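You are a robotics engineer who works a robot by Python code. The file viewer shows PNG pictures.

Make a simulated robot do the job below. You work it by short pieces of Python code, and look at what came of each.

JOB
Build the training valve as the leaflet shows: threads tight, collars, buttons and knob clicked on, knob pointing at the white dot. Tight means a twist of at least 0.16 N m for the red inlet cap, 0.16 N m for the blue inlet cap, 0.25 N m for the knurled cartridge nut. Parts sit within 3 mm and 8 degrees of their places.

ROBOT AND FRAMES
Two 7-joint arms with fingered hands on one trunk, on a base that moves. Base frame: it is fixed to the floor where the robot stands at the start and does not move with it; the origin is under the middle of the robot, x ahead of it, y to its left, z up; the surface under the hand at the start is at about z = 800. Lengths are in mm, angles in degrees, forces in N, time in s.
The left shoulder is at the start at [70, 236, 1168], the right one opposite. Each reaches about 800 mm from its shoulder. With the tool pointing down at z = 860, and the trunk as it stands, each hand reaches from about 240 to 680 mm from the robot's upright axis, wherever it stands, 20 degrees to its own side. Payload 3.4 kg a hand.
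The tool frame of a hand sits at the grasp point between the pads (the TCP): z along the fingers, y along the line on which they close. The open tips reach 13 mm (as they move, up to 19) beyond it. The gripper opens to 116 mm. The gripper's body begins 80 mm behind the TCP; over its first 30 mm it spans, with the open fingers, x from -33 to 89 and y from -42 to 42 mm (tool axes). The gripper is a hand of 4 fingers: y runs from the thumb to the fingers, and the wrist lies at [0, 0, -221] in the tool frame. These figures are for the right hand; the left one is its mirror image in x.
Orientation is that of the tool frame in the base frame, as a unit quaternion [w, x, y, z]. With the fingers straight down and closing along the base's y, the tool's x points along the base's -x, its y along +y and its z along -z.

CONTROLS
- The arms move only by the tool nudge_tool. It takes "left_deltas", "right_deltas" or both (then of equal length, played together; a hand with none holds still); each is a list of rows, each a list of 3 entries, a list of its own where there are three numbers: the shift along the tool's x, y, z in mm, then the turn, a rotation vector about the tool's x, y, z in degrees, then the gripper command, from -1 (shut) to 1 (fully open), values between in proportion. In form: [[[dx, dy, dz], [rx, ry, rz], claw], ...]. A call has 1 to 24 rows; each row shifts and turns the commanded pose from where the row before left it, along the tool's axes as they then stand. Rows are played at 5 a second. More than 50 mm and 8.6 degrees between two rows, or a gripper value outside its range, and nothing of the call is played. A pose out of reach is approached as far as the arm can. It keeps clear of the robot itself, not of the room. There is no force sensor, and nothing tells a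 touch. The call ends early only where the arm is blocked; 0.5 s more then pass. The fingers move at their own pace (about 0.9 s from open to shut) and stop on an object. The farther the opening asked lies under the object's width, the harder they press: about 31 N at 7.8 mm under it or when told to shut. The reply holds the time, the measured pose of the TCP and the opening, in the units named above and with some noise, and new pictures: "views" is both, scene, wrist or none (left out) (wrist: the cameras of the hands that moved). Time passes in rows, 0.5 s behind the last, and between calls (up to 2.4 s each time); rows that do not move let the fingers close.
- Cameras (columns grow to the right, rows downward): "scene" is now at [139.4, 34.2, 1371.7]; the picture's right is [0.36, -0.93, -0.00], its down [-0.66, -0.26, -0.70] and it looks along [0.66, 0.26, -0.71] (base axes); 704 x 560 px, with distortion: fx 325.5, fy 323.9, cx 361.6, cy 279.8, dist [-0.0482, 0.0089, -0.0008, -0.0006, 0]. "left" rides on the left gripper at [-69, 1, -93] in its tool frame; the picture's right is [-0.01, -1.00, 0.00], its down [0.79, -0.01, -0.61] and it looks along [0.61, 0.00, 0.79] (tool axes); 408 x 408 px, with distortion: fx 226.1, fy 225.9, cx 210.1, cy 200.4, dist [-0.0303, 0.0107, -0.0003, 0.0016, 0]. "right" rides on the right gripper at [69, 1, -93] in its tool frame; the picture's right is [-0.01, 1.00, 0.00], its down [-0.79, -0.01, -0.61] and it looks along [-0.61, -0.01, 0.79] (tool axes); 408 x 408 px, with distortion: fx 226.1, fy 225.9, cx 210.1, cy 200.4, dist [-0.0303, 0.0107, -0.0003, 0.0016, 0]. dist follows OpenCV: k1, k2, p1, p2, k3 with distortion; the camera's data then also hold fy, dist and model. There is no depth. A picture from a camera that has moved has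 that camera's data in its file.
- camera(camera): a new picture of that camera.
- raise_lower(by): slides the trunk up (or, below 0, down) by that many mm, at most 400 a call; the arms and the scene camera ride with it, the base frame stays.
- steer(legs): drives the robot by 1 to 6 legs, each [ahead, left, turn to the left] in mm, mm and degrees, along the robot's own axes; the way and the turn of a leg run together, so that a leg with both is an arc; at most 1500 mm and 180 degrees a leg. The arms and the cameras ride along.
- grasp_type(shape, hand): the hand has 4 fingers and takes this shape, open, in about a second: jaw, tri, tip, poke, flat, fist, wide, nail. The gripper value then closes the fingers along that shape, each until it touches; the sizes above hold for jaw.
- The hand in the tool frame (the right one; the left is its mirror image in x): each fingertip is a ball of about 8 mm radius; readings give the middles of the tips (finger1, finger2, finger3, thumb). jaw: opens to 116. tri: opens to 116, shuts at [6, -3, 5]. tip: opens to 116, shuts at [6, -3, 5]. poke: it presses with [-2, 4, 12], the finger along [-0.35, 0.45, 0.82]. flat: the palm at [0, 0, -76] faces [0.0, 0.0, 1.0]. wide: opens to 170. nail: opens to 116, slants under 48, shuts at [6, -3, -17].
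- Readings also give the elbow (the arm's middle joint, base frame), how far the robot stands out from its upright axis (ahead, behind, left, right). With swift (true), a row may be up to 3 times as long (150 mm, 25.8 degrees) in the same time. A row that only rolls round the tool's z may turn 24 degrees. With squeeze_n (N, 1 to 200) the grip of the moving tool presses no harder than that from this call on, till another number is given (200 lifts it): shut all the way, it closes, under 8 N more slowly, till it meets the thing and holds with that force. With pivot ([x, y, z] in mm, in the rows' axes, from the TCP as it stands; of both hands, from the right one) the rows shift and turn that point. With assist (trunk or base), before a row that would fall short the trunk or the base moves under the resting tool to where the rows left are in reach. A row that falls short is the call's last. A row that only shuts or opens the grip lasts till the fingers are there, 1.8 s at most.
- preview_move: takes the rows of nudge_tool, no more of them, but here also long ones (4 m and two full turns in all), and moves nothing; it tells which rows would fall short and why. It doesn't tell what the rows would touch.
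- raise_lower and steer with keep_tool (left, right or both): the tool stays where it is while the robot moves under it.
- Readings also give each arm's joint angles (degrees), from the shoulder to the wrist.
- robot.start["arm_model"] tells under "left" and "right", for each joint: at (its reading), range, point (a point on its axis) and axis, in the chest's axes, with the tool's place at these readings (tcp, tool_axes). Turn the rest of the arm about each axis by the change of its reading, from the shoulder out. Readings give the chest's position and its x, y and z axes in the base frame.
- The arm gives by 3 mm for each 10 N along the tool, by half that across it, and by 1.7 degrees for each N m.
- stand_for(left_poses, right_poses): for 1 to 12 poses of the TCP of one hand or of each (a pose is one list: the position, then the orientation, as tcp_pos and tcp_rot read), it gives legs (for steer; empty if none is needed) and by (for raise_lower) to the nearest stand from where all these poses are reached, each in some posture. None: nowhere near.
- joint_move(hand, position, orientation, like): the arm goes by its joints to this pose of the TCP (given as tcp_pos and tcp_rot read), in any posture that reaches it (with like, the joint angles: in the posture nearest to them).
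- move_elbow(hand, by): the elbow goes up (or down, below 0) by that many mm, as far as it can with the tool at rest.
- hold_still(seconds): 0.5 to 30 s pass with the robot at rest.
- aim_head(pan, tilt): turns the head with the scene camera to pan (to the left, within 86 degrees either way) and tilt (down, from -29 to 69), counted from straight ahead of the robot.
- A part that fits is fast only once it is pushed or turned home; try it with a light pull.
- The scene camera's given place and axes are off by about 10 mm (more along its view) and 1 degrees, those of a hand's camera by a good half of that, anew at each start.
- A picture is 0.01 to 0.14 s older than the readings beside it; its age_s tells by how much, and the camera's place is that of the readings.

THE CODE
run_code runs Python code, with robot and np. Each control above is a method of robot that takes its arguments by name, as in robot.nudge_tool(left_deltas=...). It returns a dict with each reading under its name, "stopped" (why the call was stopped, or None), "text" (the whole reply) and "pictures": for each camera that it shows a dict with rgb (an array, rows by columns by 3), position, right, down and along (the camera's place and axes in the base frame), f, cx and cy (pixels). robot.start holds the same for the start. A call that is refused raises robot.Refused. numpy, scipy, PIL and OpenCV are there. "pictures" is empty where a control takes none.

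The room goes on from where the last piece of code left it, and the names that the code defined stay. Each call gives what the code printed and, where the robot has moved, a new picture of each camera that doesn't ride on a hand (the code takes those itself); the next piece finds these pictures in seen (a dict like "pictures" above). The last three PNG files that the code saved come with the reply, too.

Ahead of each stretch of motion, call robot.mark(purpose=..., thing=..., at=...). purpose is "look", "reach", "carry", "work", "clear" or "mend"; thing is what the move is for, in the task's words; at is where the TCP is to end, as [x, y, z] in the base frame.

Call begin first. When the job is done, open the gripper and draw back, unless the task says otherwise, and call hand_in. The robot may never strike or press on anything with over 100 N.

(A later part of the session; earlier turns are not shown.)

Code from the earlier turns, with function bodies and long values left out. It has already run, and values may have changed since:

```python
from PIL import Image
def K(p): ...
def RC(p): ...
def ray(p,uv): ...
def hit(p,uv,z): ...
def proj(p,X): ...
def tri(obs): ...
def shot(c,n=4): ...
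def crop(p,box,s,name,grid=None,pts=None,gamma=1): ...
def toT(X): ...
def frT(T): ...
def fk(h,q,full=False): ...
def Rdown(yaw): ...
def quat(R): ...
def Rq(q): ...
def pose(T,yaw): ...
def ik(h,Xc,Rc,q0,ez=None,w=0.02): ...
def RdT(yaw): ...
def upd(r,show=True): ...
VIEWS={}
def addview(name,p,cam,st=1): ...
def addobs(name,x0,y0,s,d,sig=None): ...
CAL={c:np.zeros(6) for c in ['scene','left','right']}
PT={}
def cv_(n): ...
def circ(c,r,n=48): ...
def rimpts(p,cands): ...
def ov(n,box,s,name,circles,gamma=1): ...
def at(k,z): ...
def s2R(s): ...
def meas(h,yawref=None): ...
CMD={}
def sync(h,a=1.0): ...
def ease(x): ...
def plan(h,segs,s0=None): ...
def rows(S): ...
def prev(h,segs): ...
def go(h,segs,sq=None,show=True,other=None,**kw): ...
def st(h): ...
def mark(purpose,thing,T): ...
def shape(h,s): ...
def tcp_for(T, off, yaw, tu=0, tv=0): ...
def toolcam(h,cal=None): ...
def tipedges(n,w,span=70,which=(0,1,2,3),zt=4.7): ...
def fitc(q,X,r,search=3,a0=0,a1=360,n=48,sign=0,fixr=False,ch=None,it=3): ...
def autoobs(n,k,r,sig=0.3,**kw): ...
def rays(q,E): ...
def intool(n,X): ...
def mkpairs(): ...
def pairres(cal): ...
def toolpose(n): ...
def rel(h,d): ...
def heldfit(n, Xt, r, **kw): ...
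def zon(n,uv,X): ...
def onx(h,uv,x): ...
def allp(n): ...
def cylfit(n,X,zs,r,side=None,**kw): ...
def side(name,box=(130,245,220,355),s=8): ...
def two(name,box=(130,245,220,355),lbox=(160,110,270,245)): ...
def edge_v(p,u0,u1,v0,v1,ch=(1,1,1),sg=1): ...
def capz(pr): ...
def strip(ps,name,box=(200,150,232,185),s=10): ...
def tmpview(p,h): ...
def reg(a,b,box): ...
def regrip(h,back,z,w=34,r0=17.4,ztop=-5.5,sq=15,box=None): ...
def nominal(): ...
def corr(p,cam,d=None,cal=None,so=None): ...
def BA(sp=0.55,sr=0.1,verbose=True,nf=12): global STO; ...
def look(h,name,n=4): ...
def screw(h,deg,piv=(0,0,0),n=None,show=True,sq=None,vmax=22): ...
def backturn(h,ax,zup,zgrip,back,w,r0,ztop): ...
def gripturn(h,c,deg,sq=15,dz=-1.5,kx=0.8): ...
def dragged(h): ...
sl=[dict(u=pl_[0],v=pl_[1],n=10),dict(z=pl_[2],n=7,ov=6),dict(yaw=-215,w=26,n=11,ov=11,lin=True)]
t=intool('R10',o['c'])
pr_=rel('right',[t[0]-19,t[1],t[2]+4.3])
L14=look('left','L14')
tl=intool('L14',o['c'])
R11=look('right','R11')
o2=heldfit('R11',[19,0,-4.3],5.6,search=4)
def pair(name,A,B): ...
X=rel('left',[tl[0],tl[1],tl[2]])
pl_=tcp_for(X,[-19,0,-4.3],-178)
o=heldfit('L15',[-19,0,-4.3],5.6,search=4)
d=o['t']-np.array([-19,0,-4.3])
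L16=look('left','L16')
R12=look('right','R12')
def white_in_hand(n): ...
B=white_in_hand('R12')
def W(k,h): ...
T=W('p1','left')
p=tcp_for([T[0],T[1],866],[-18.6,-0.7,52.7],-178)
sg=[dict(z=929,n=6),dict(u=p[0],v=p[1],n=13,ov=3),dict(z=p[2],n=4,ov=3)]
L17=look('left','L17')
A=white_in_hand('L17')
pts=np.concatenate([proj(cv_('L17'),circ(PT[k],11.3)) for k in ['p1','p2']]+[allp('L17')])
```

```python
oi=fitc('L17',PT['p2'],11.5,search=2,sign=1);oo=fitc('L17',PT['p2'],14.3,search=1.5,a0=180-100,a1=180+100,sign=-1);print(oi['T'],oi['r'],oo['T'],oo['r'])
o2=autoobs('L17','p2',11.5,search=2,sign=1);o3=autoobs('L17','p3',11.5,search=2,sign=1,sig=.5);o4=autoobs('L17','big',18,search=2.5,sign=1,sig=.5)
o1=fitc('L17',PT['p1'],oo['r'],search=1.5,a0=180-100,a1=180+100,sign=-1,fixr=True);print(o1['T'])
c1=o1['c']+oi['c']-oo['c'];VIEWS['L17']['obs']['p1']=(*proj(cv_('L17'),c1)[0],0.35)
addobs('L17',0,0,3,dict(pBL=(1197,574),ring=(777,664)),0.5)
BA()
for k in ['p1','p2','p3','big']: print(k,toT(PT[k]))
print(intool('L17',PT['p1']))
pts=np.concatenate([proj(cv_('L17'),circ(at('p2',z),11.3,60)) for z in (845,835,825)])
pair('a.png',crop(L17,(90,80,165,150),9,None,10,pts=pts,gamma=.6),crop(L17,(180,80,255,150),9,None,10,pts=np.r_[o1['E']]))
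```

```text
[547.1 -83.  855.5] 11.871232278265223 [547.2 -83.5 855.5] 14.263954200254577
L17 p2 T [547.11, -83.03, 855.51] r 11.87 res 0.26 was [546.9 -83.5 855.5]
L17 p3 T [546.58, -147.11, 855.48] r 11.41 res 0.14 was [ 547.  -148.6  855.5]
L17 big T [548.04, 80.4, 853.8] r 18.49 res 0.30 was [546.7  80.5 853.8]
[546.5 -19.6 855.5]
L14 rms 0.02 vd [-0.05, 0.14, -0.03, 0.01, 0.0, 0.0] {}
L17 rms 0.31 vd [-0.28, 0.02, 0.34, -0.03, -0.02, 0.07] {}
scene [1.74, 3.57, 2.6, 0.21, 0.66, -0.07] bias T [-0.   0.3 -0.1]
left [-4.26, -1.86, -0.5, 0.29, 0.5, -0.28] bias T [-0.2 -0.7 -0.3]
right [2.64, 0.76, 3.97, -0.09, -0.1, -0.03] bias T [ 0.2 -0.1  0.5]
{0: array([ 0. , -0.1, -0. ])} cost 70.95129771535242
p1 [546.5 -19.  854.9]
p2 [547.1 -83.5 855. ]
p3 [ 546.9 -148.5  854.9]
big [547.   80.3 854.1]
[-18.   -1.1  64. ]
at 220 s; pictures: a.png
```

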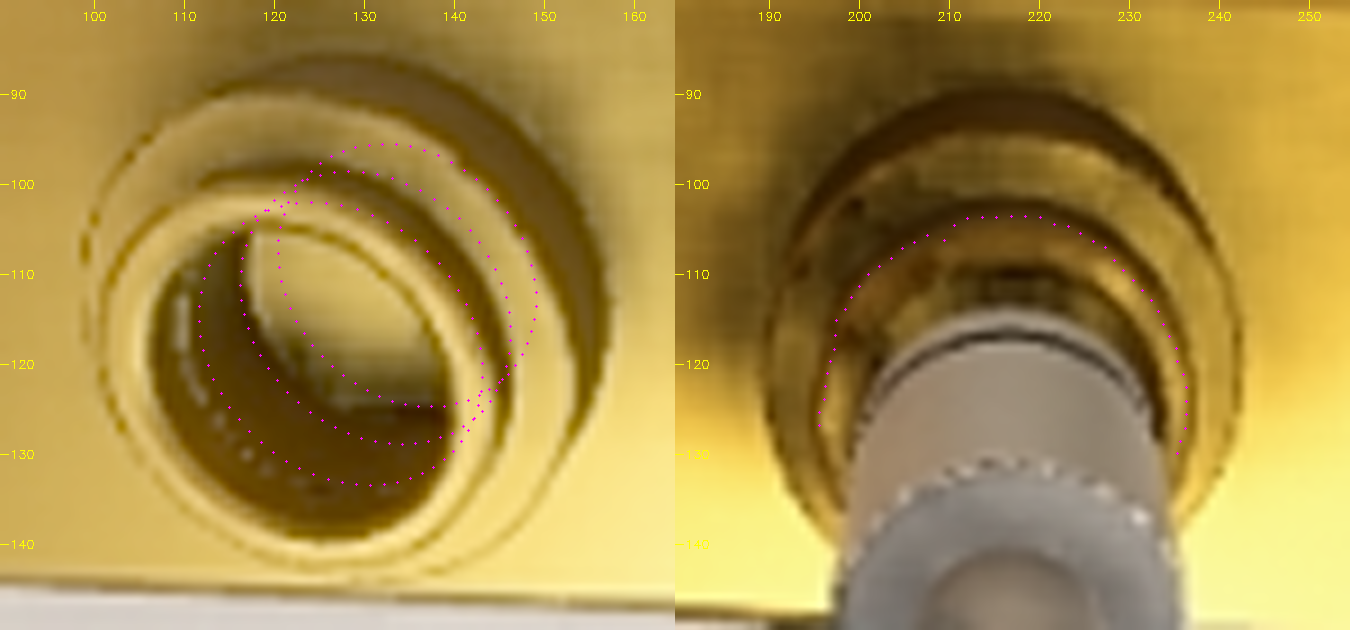

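```python
p=rel('left',[0.3,-0.4,34]);mark('carry','white push cartridge',p)
r=go('left',[dict(u=p[0],v=p[1],n=2),dict(z=p[2],n=10,ov=2)])
L18=look('left','L18')
def portz(n,ks=('p2','big')):
    out=[]
    for k in ks:
        o=fitc(n,PT[k],18.3 if k=='big' else 11.7,search=3,sign=1);out.append((k,np.round(o['T']-toT(PT[k]),1).tolist(),round(o['r'],1)))
    return out
a=heldfit('L18',[-18,0,-4.3],5.6,search=4);print(a['t'],a['r'],toolpose('L18')[0],portz('L18'))
crop(L18,(165,85,275,205),8,'b.png',10)
```

```text
left t=222.8 at [565.34, -17.2, 884.6, -178.51, -0.32, 0.17] err [-0.5, 0.39, -0.1, -0.51, -0.32, 0.17] w 6.2 q [79.0, 28.6, -104.7, 100.6, 76.3, -72.3, -12.8] el [463.0, 258.0, 1204.0] chest z 1260.5
   tips [[-18.8, 11.2, 4.6], [19.3, 5.4, 4.6], [19.2, -5.0, 3.9], [-18.4, -11.2, 3.7]]
[-17.8   0.2  -4.3] 5.66874038798515 [565.4 -18.2 884.4] [('p2', [-0.2, 0.2, 0.0], np.float64(11.8)), ('big', [0.1, 1.0, 0.0], np.float64(19.1))]
at 223 s; pictures: scene, b.png
```

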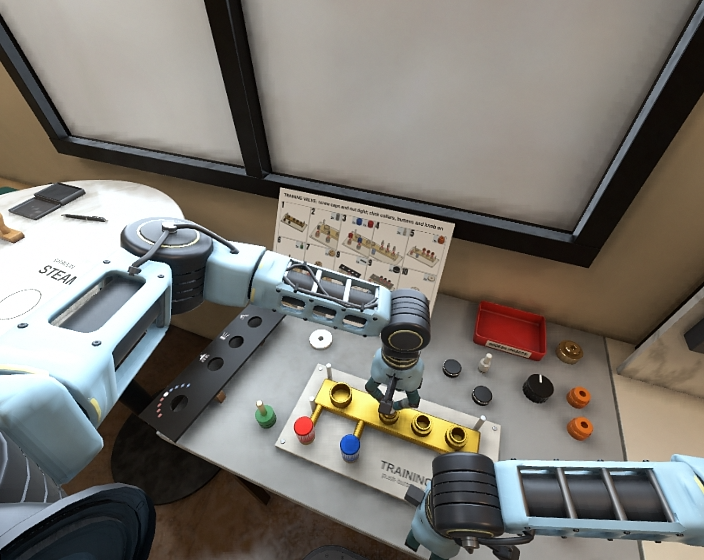

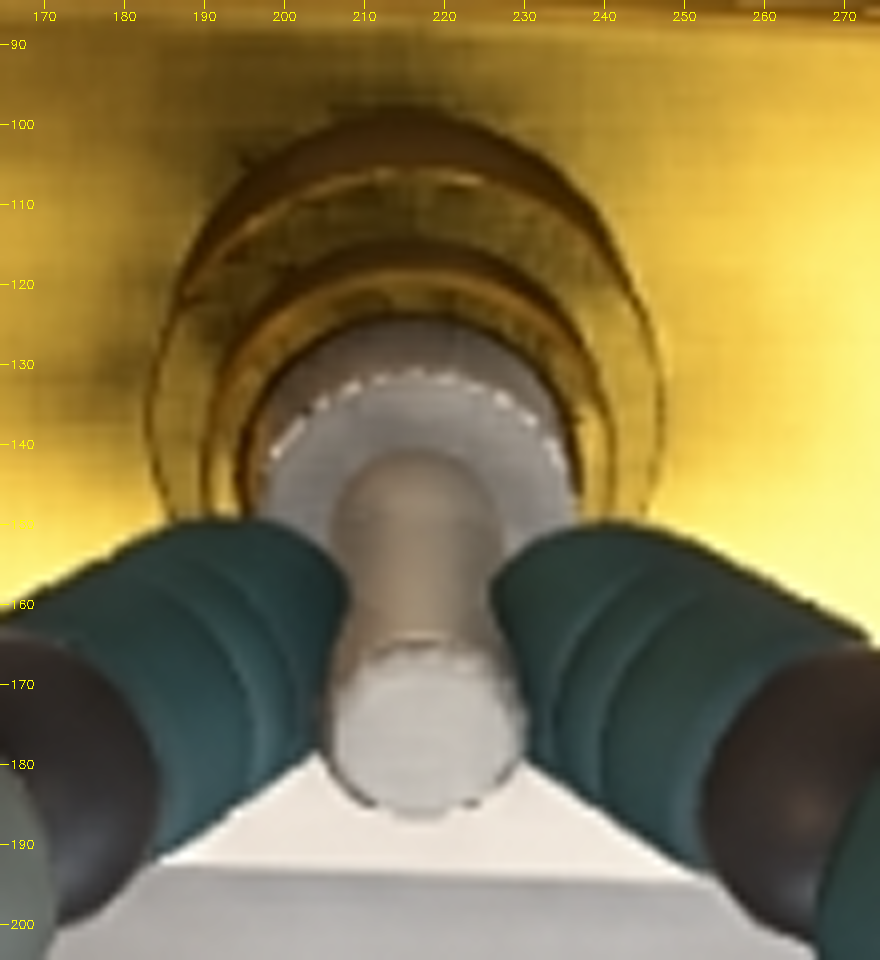

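```python
r=go('left',[dict(dz=-3.5,n=3)])
L19=look('left','L19');a=heldfit('L19',[-18,0,-4.3],5.6,search=4);print(a['t'],a['r'],toolpose('L19')[0])
print(reg(L18,L19,(60,85,160,150)))
pair('a.png',crop(L18,(175,90,260,195),7,None,10),crop(L19,(175,90,260,195),7,None,10))
```

```text
left t=223.7 at [564.46, -17.5, 882.0, -178.51, -0.32, 0.17] err [-1.37, 0.09, 0.8, -0.51, -0.32, 0.17] w 6.3 q [79.1, 28.3, -105.6, 100.0, 76.5, -71.4, -13.0] el [464.0, 253.0, 1206.0] chest z 1263.5
   tips [[-18.8, 11.2, 4.6], [19.3, 5.4, 4.6], [19.2, -5.0, 3.9], [-18.4, -11.2, 3.7]]
[-17.3   0.1  -4.3] 5.7346158655230965 [564.6 -18.4 882.2]
(np.float32(-1.0757828), np.float32(1.56781))
at 224 s; pictures: scene, a.png
```

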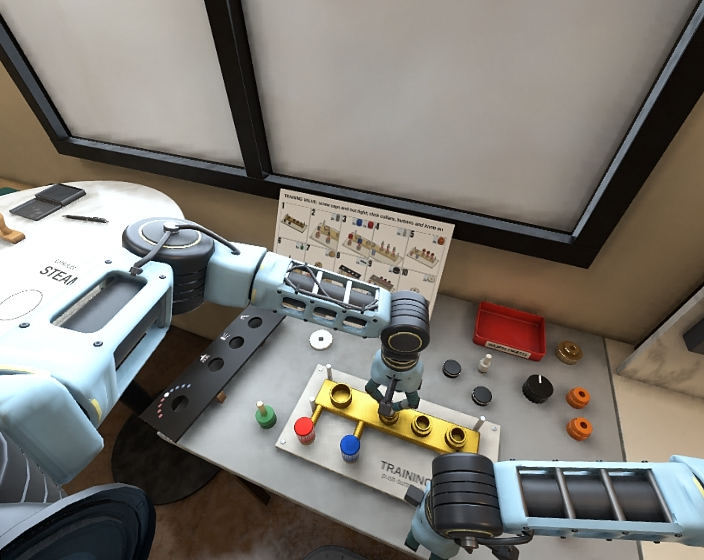

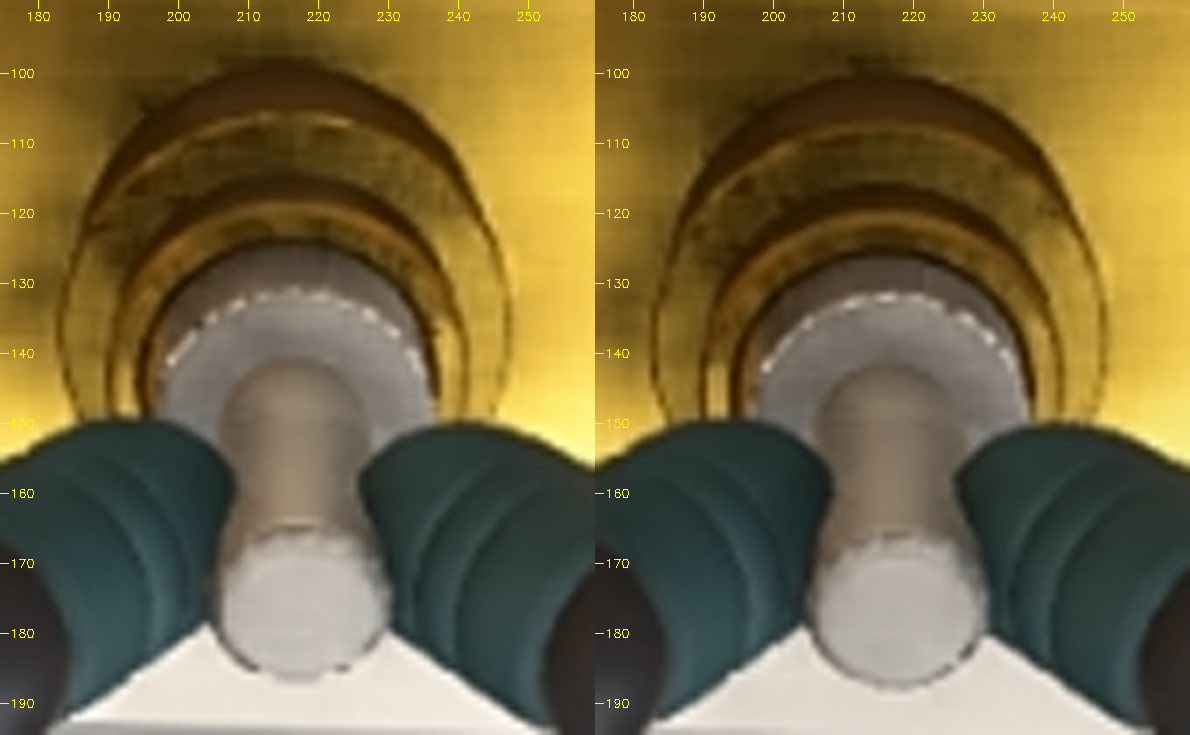

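```python
mark('clear','white push cartridge',CMD['left']+[0,0,40,0,0,0,0])
go('left',[dict(dz=1.5,n=1),dict(w=24,n=1),dict(z=915,n=4)],show=False)
L20=look('left','L20')
T=W('green','left');pl_=tcp_for([T[0],T[1],905],[-19,0,5],-178)
T=W('p2','right');p=tcp_for([T[0],T[1],866],[18.4,0.7,52.7],95);print(pl_,p)
mark('carry','second white push cartridge',p)
r=go('right',[dict(z=930,n=7),dict(u=p[0],v=p[1],yaw=95,n=10,ov=1),dict(z=p[2],n=4,ov=3)],other=[dict(u=pl_[0],v=pl_[1],z=pl_[2],n=11)])
R13=look('right','R13');A=white_in_hand('R13')
pts=np.concatenate([proj(cv_('R13'),circ(PT[k],rr)) for k,rr in [('p2',14.3),('p3',11.7)]]+[allp('R13')])
crop(R13,(0,0,408,408),3,'a.png',20,pts=pts);pair('b.png',crop(R13,(160,70,255,185),7,None,10,pts=pts),crop(L20,(170,85,265,200),7,None,10))
```

```text
[482.  208.2 910. ] [546.  -65.1 918.7]
right t=229.7 at [547.74, -63.58, 917.6, 94.8, 0.23, -0.12] err [1.7, 1.5, -1.1, -0.2, 0.23, -0.12] w 2.2 q [75.7, 13.0, -96.4, 94.0, -104.9, 81.4, 77.8] el [474.0, -358.0, 1193.0] chest z 1263.0
   tips [[18.9, 11.3, 5.0], [-18.9, 5.1, 4.3], [-18.8, -5.6, 4.1], [19.3, -10.2, 5.0]]
left t=229.7 at [481.52, 209.79, 909.4, -177.92, 0.13, 0.09] err [-0.44, 1.61, -0.6, 0.08, 0.13, 0.09] w 22.1 q [82.8, 81.1, -110.1, 129.5, 70.9, -70.1, -35.6] el [287.0, 412.0, 1244.0] chest z 1263.0
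   tips [[-19.5, 20.0, 5.0], [18.8, 20.0, 5.0], [18.6, -19.8, 4.4], [-18.4, -20.1, 4.8]]
R13 top [18.2  1.  -4.3] 5.71 shoulder [19.4  1.5 22.5] ring [19.7  1.2 47. ]
at 230 s; pictures: scene, a.png, b.png
```

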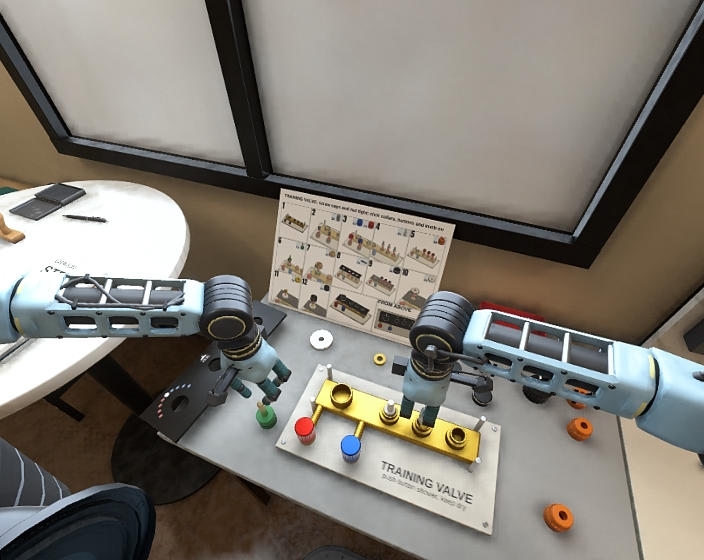

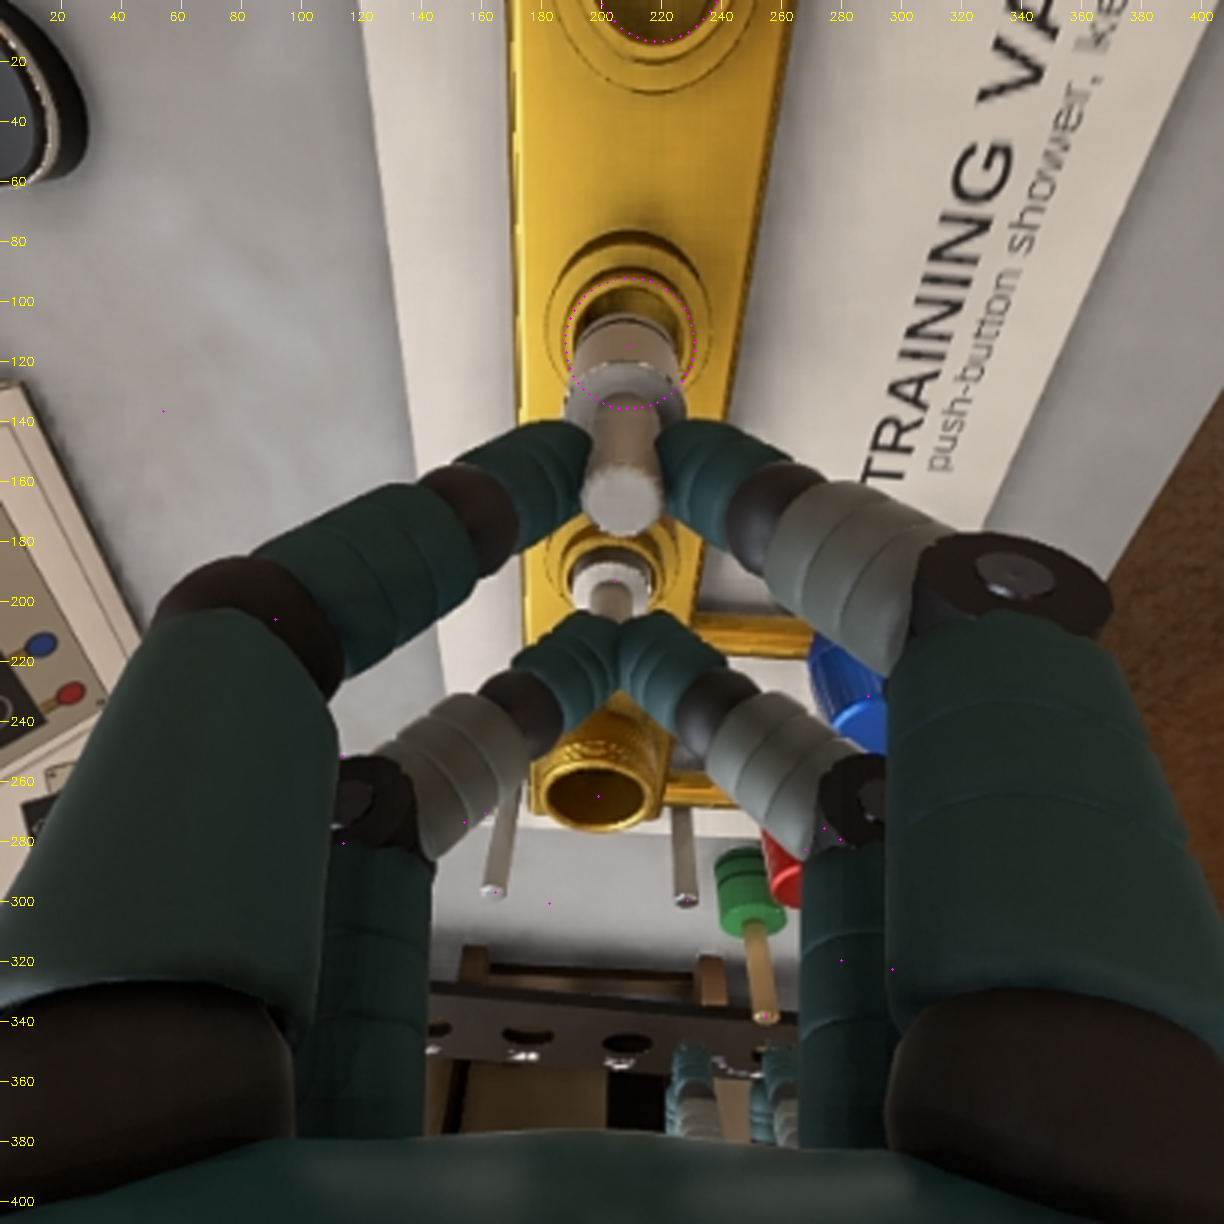

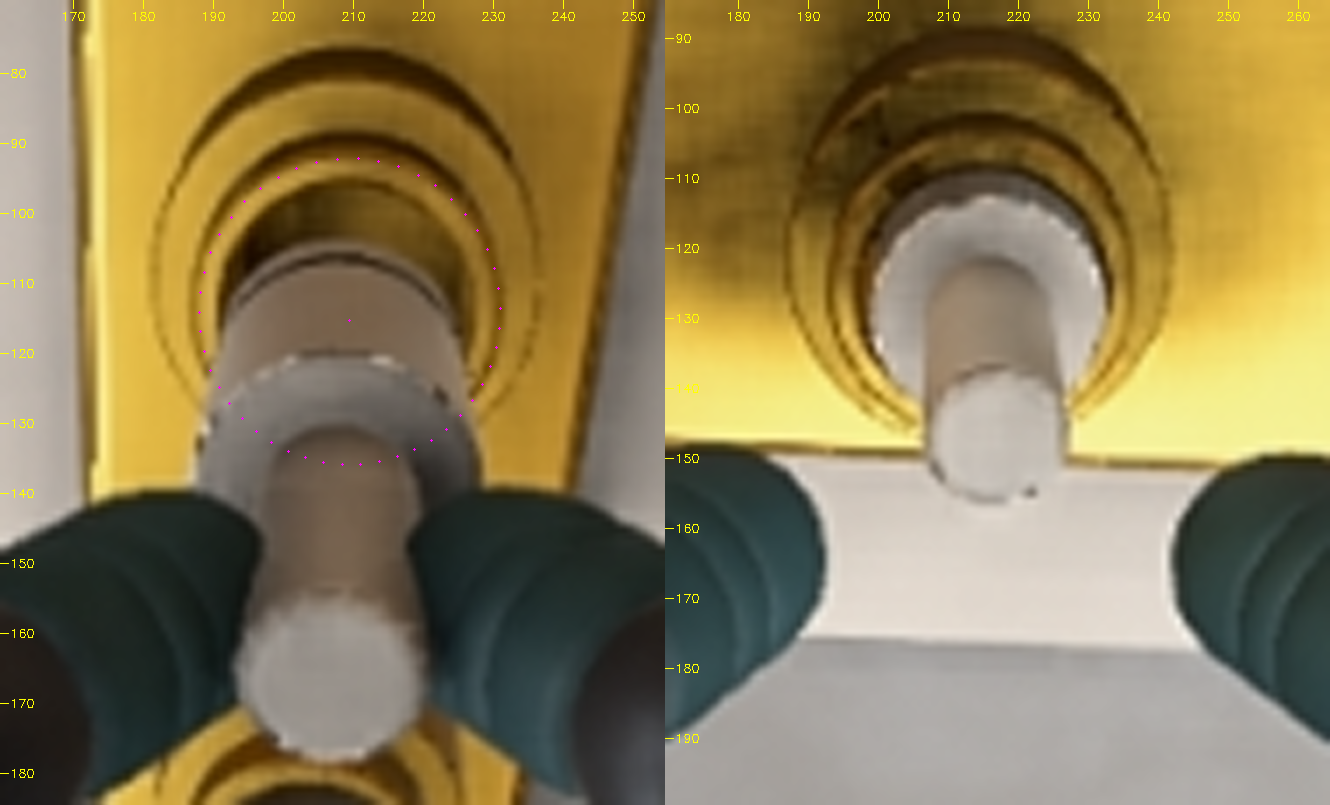

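```python
ca=95+180
oo=fitc('R13',PT['p2'],14.3,search=1.5,a0=ca-100,a1=ca+100,sign=-1,fixr=True);oi=fitc('R13',PT['p2'],11.8,search=2,a0=ca-75,a1=ca+75,sign=1,fixr=True);print(oo['T'],oi['T'])
VIEWS['R13']['obs']['p2']=(*proj(cv_('R13'),(oo['c']+oi['c'])/2)[0],0.35)
addobs('R13',0,0,3,dict(pBL=(493,891),pFL=(686,900),green=(766,1016),big=(595,797)),0.4)
BA()
t=intool('R13',PT['p2']);print(t,toolpose('R13')[0])
crop(R13,(160,70,255,185),7,'a.png',10,pts=np.r_[oo['E'],oi['E']])
```

```text
[547.4 -83.6 855. ] [547.5 -84.5 855. ]
L17 rms 0.29 vd [-0.29, -0.03, 0.35, -0.03, -0.01, 0.05] {}
R13 rms 0.23 vd [-0.37, 0.18, -0.06, 0.0, 0.02, 0.04] {}
scene [1.76, 3.62, 2.6, 0.21, 0.66, -0.06] bias T [-0.   0.3 -0.1]
left [-4.25, -1.93, -0.51, 0.29, 0.5, -0.28] bias T [-0.1 -0.7 -0.3]
right [2.63, 0.77, 4.0, -0.09, -0.1, -0.03] bias T [0.1 0.  0.5]
{0: array([ 0. , -0.1, -0. ])} cost 73.28495860612239
[20.3  1.7 63.2] [547.  -63.5 918.2]
at 230 s; pictures: a.png
```

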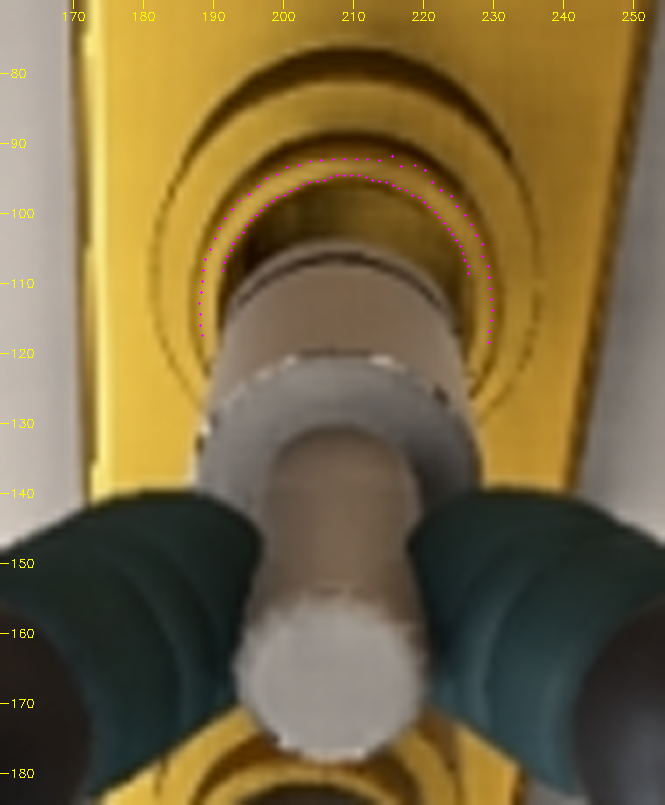

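```python
p=rel('right',[1.4,0.6,37]);mark('carry','second white push cartridge',p)
r=go('right',[dict(u=p[0],v=p[1],n=2),dict(z=p[2],n=11,ov=2)])
R14=look('right','R14');a=heldfit('R14',[18,0,-4.3],5.6,search=4);print(a['t'],a['r'],toolpose('R14')[0])
crop(R14,(160,80,255,190),7,'a.png',10)
```

```text
right t=232.3 at [546.61, -66.46, 882.7, 94.8, 0.21, -0.28] err [1.04, 0.06, 1.0, -0.2, 0.21, -0.28] w 2.3 q [72.5, 12.6, -98.9, 91.2, -108.0, 77.8, 76.9] el [476.0, -360.0, 1176.0] chest z 1263.0
   tips [[18.9, 11.3, 5.0], [-18.9, 5.1, 4.3], [-18.8, -5.6, 4.1], [19.3, -10.2, 5.0]]
[18.5  0.9 -4.3] 5.752781690784185 [546.5 -66.5 883.5]
at 232 s; pictures: scene, a.png
```

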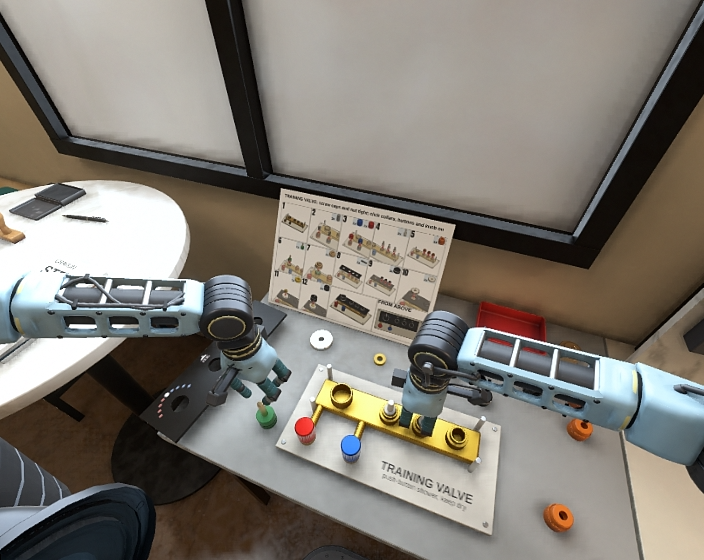

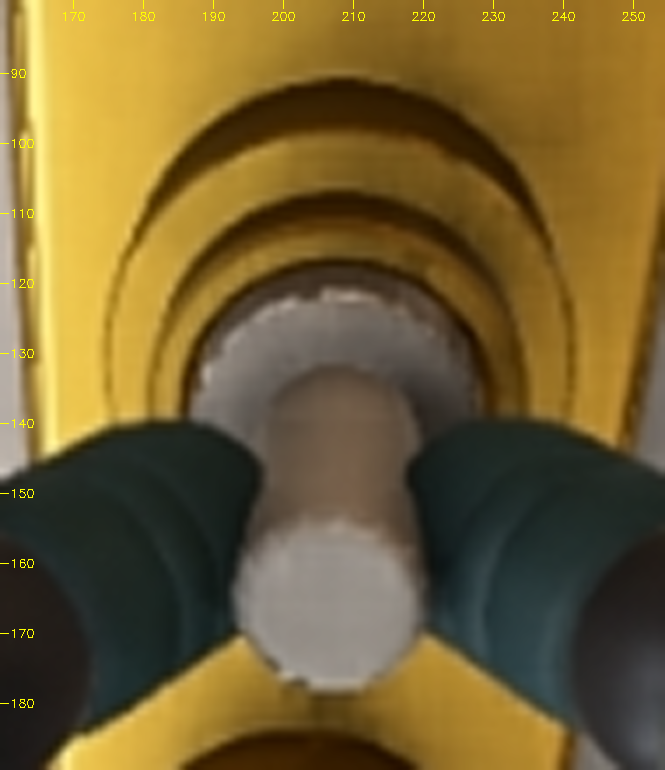

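```python
T=W('white3','right');print(T);p=tcp_for([T[0],T[1],883],[19,0,5],140)
mark('reach','third white push cartridge',p)
sg=[dict(dz=1.5,n=1),dict(w=24,n=1),dict(z=912,n=4),dict(u=p[0],v=p[1],yaw=140,n=11,ov=1),dict(z=p[2],n=5,ov=4)]
prev('right',sg);prev('right',sg+[dict(z=853,n=3)]);r=go('right',sg)
R15=look('right','R15');o=autoobs('R15','white3',5.6,search=5);t=intool('R15',o['c']);print(t)
crop(R15,(0,0,408,408),3,'a.png',20,pts=np.r_[allp('R15'),o['E']])
```

```text
[ 732.7 -185.3  857.5]
17 rows; max 28.9 6.4
every row is in reach
right fingertips at the last pose, as now bent (base frame): [[746.0, 83.0, 884.0], [713.0, 102.0, 885.0], [716.0, 112.0, 885.0], [754.0, 104.0, 884.0]]
20 rows; max 28.9 6.4
every row is in reach
right fingertips at the last pose, as now bent (base frame): [[747.0, 83.0, 849.0], [713.0, 102.0, 850.0], [716.0, 112.0, 850.0], [754.0, 104.0, 849.0]]
right t=237.3 at [719.48, -171.94, 889.0, 140.12, -0.04, 0.16] err [1.31, 1.13, 1.0, 0.12, -0.04, 0.16] w 22.8 q [75.5, 10.6, -94.9, 51.2, -96.6, 75.2, -8.3] el [481.0, -345.0, 1191.0] chest z 1263.0
   tips [[18.6, 20.1, 4.4], [-19.1, 19.3, 5.4], [-19.0, -20.5, 5.2], [18.7, -19.9, 5.1]]
R15 white3 T [733.96, -185.24, 857.98] r 5.51 res 0.19 was [ 732.8 -185.3  858. ]
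[19.   0.7 30.8]
at 237 s; pictures: scene, a.png
```

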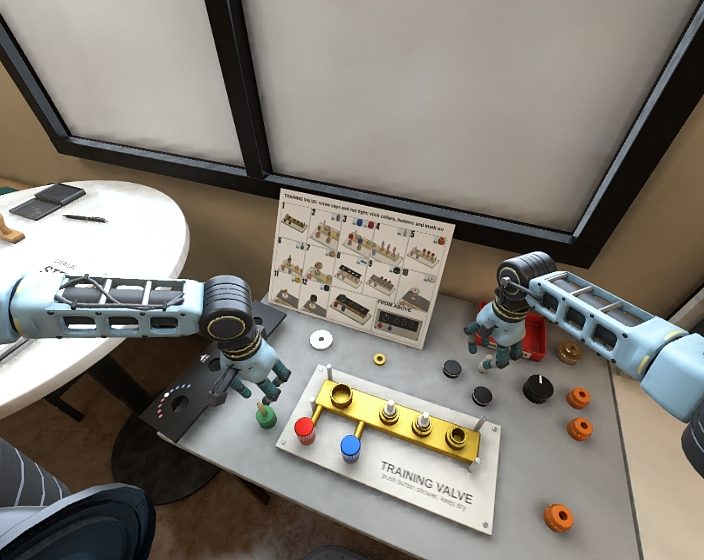

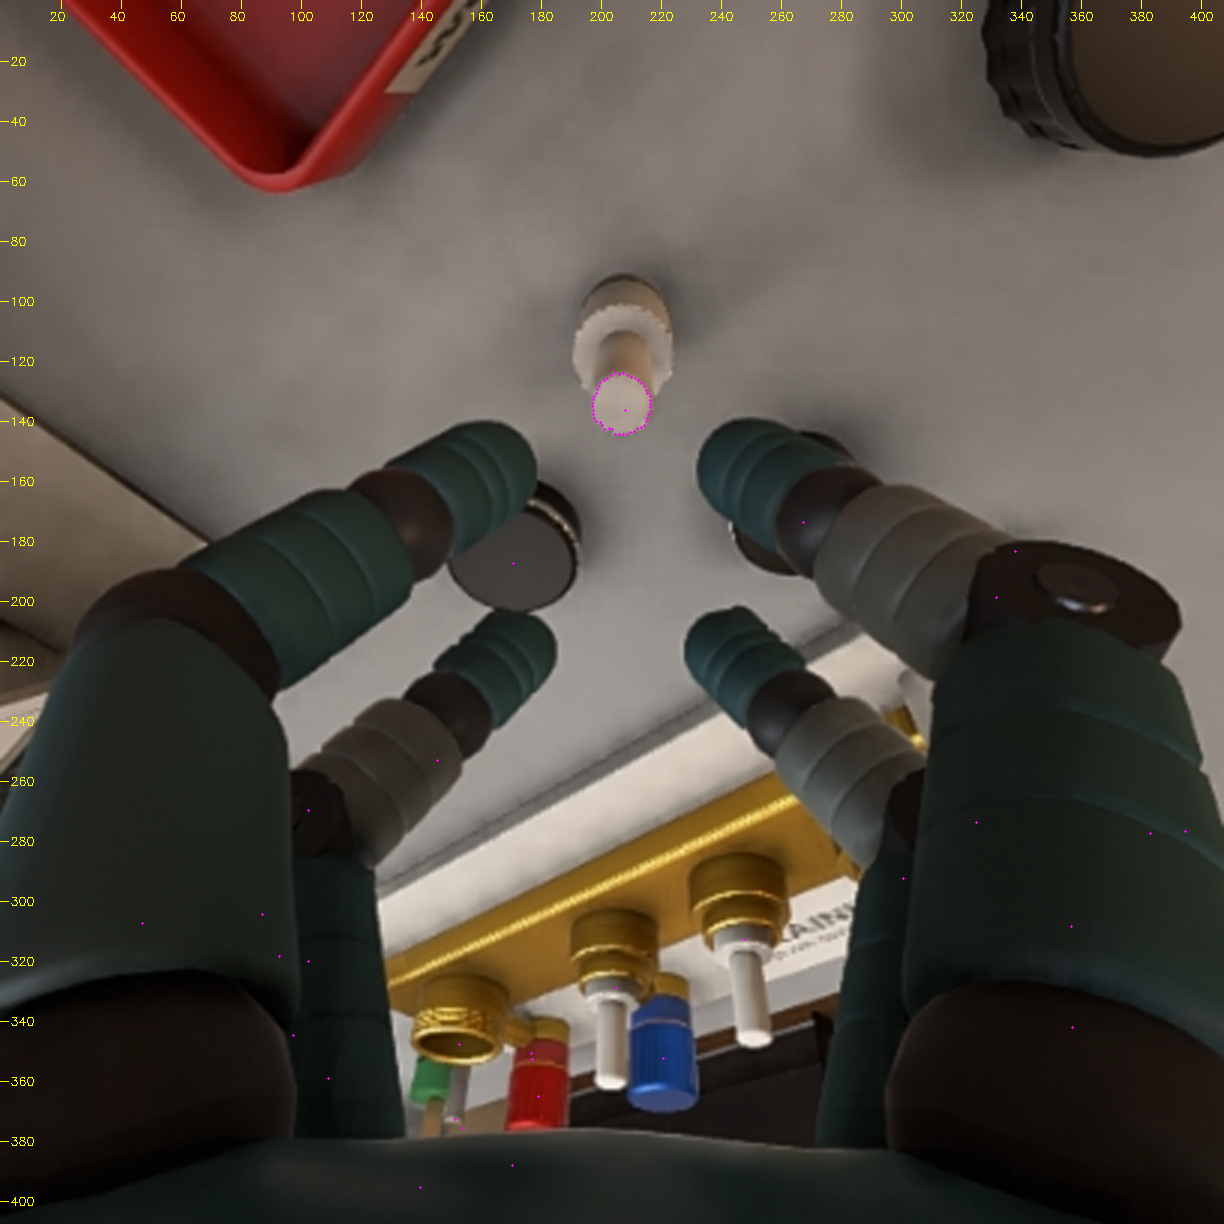

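```python
p=rel('right',[t[0]-19,t[1],t[2]+4.3]);mark('reach','third white push cartridge',p)
r=go('right',[dict(p=p,n=5),dict(w=0,n=1),dict(n=2)],sq=12)
R16=look('right','R16');a,b,c=white_in_hand('R16')
assert abs(a['t'][0]-19)<2.5 and abs(c['t'][0]-20)<3
T=W('p3','right');p=tcp_for([T[0],T[1],866],[c['t'][0]-0.9,c['t'][1],52.7],110)
mark('carry','third white push cartridge',p)
r=go('right',[dict(z=930,n=6),dict(u=p[0],v=p[1],yaw=110,n=10,ov=2),dict(z=p[2],n=4,ov=3)])
R17=look('right','R17');A=white_in_hand('R17')
ca=110+180
oo=fitc('R17',PT['p3'],14.3,search=2.5,a0=ca-100,a1=ca+100,sign=-1,fixr=True);oi=fitc('R17',oo['c'],11.8,search=2,a0=ca-75,a1=ca+75,sign=1,fixr=True);print(oo['T'],oi['T'])
t=intool('R17',(oo['c']+oi['c'])/2);print(t)
crop(R17,(0,0,408,408),3,'a.png',20,pts=allp('R17'));crop(R17,(160,70,255,185),7,'b.png',10,pts=np.r_[oo['E'],oi['E'],A[2]['E']])
```

```text
right t=240.4 at [717.13, -171.34, 855.4, 140.12, -0.04, 0.16] err [-0.56, 2.22, 2.45, 0.12, -0.04, 0.16] w 2.5 q [72.1, 7.8, -95.8, 45.4, -97.4, 71.7, -10.7] el [474.0, -335.0, 1175.0] chest z 1263.0
   tips [[18.8, 12.4, 4.2], [-18.5, 4.8, 3.8], [-19.0, -5.1, 3.4], [18.8, -9.3, 4.4]]
R16 top [20.6  2.6 -4.3] 5.53 shoulder [21.   1.8 22.5] ring [21.2  0.6 47. ]
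right t=243.8 at [540.31, -128.74, 919.3, 110.13, -0.16, 0.0] err [-0.11, 0.49, 0.6, 0.13, -0.16, 0.0] w 1.8 q [77.7, 26.0, -98.4, 105.4, -104.8, 79.9, 61.3] el [466.0, -420.0, 1202.0] chest z 1260.8
   tips [[18.8, 12.4, 4.2], [-19.2, 6.0, 4.3], [-18.7, -6.1, 3.8], [18.1, -10.3, 5.6]]
R17 top [19.9  0.6 -4.3] 6.27 shoulder [16.6 -2.  22.5] ring [17.  -2.7 47. ]
[ 546.8 -148.8  854.9] [ 547.2 -149.3  854.9]
[21.2  1.2 64.8]
at 244 s; pictures: scene, a.png, b.png
```

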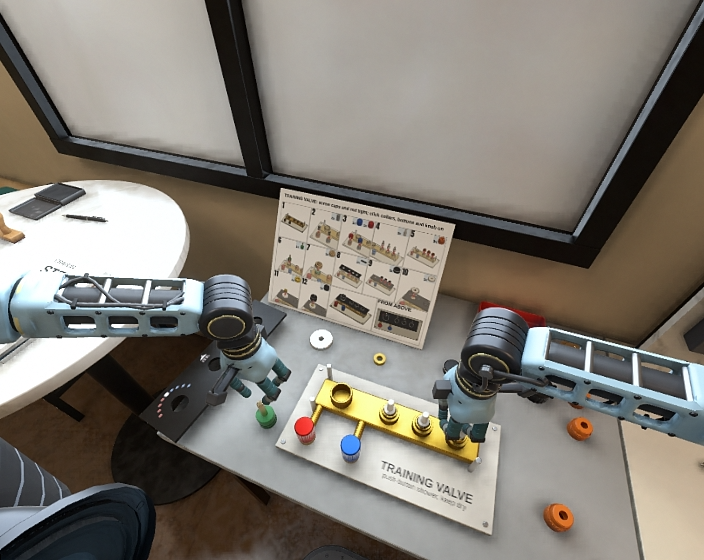

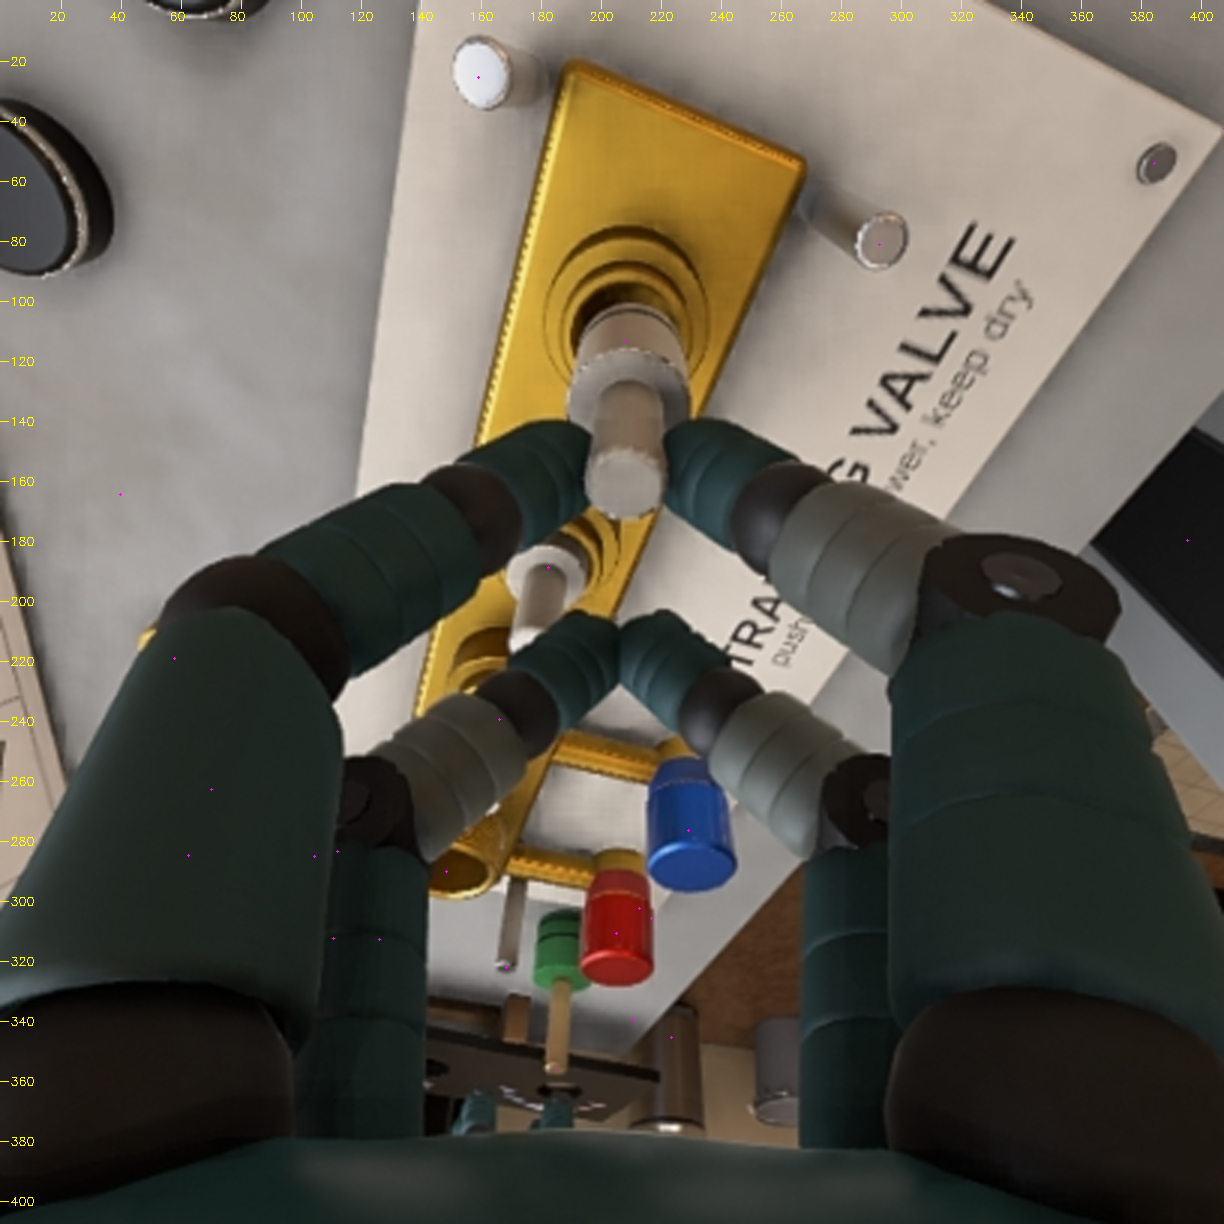

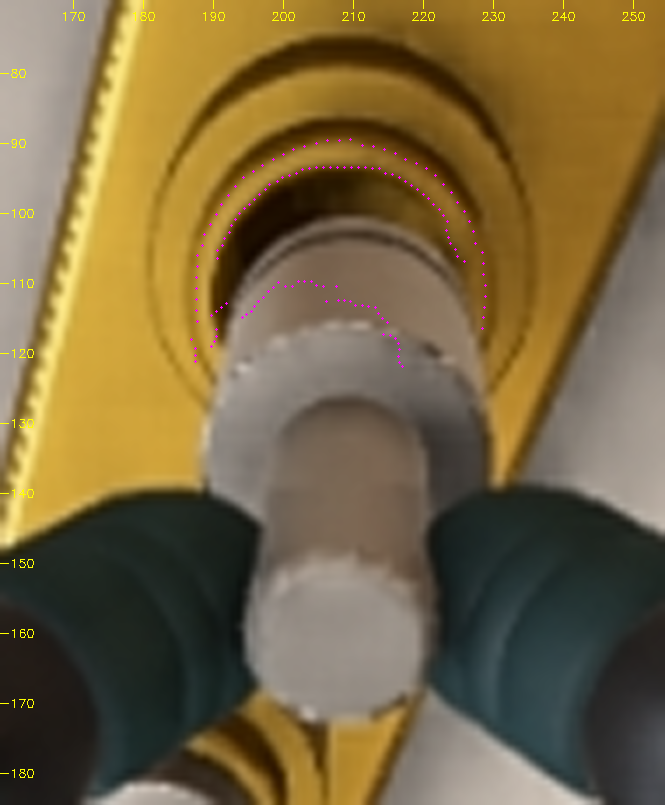

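```python
ca=180-21.35
for dz in (0,1.5):
    a=heldfit('R17',[20.5,1.2,-4.3+dz],5.6,search=2.5);b=heldfit('R17',[21.5,1.8,22.5+dz],10.6,search=2,a0=ca-100,a1=ca+100,fixr=True);c=heldfit('R17',[21.8,2,47+dz],10.6,search=1.5,a0=ca-65,a1=ca+65,fixr=True,sign=1)
    print(dz,a['t'],a['r'],b['t'],c['t'])
addobs('R17',0,0,3,dict(pBR=(482,73),pFR=(881,240),sFR=(1156,163),pFL=(507,967),green=(555,1068)),0.4)
VIEWS['R17']['obs']['p3']=(*proj(cv_('R17'),(oo['c']+oi['c'])/2)[0],0.35)
BA();t=intool('R17',PT['p3']);print(t)
crop(R17,(160,70,255,185),7,'b.png',10,pts=np.r_[a['E'],b['E'],c['E']])
```

```text
0 [21.   1.5 -4.3] 5.521873741792088 [21.5  2.3 22.5] [21.5  2.4 47. ]
1.5 [20.2  1.5 -2.8] 5.623439031978011 [21.   2.4 24. ] [21.1  2.4 48.5]
R15 rms 0.03 vd [-0.23, -0.2, 0.05, -0.01, 0.02, 0.01] {}
R17 rms 0.10 vd [-0.08, 0.4, 0.06, 0.02, -0.01, 0.02] {}
scene [1.61, 3.66, 2.43, 0.22, 0.66, -0.07] bias T [-0.   0.3 -0.1]
left [-4.26, -1.92, -0.5, 0.29, 0.51, -0.29] bias T [-0.1 -0.6 -0.4]
right [2.48, 0.89, 4.16, -0.07, -0.08, -0.05] bias T [ 0.1 -0.1  0.6]
{0: array([ 0. , -0.1, -0. ])} cost 75.23605296380313
[21.   1.1 65.1]
at 244 s; pictures: b.png
```

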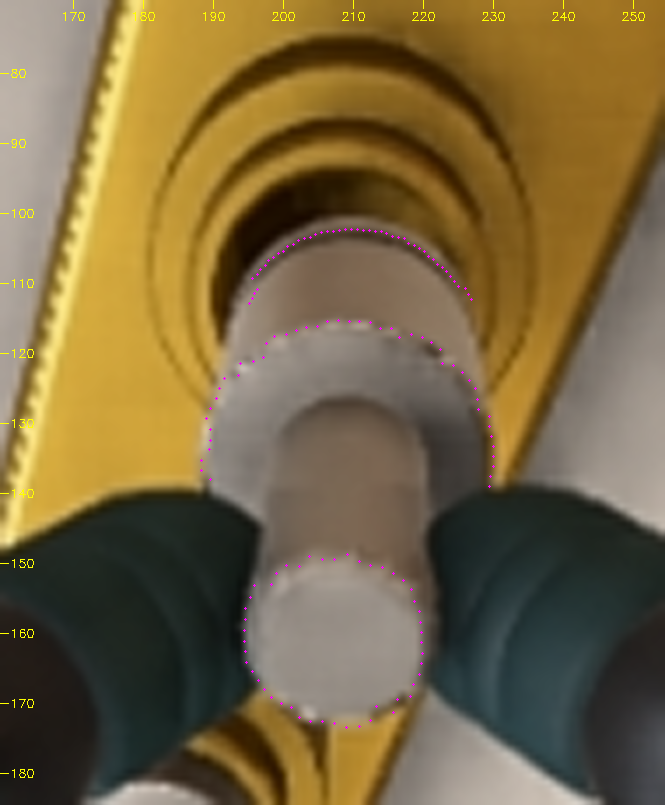

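```python
p=rel('right',[0.7,-1.2,38]);mark('carry','third white push cartridge',p)
r=go('right',[dict(u=p[0],v=p[1],n=2),dict(z=p[2],n=11,ov=2)])
R18=look('right','R18');print(toolpose('R18')[0])
crop(R18,(160,80,255,190),7,'a.png',10)
S2=shot('scene',4);crop(S2,(520,330,620,550),5,'b.png',10)
for k in ['col1','col2','col3','nut','kline']: print(k,W(k,'right'))
```

```text
right t=246.2 at [541.69, -130.14, 884.2, 110.13, -0.16, 0.0] err [-0.09, -0.66, 3.5, 0.13, -0.16, 0.0] w 1.9 q [74.2, 24.7, -100.7, 101.7, -108.2, 76.5, 60.2] el [463.0, -413.0, 1186.0] chest z 1260.8
   tips [[18.8, 12.4, 4.2], [-19.3, 6.1, 2.9], [-18.9, -5.5, 3.5], [18.1, -10.3, 5.6]]
[ 542.3 -129.7  884.2]
col1 [ 728.1 -386.4  828.6]
col2 [ 658.6 -383.8  828.6]
col3 [ 485.3 -337.7  828.6]
nut [ 842.7 -374.2  832.1]
kline [ 723.6 -301.1  831.4]
at 246 s; pictures: scene, a.png, b.png
```

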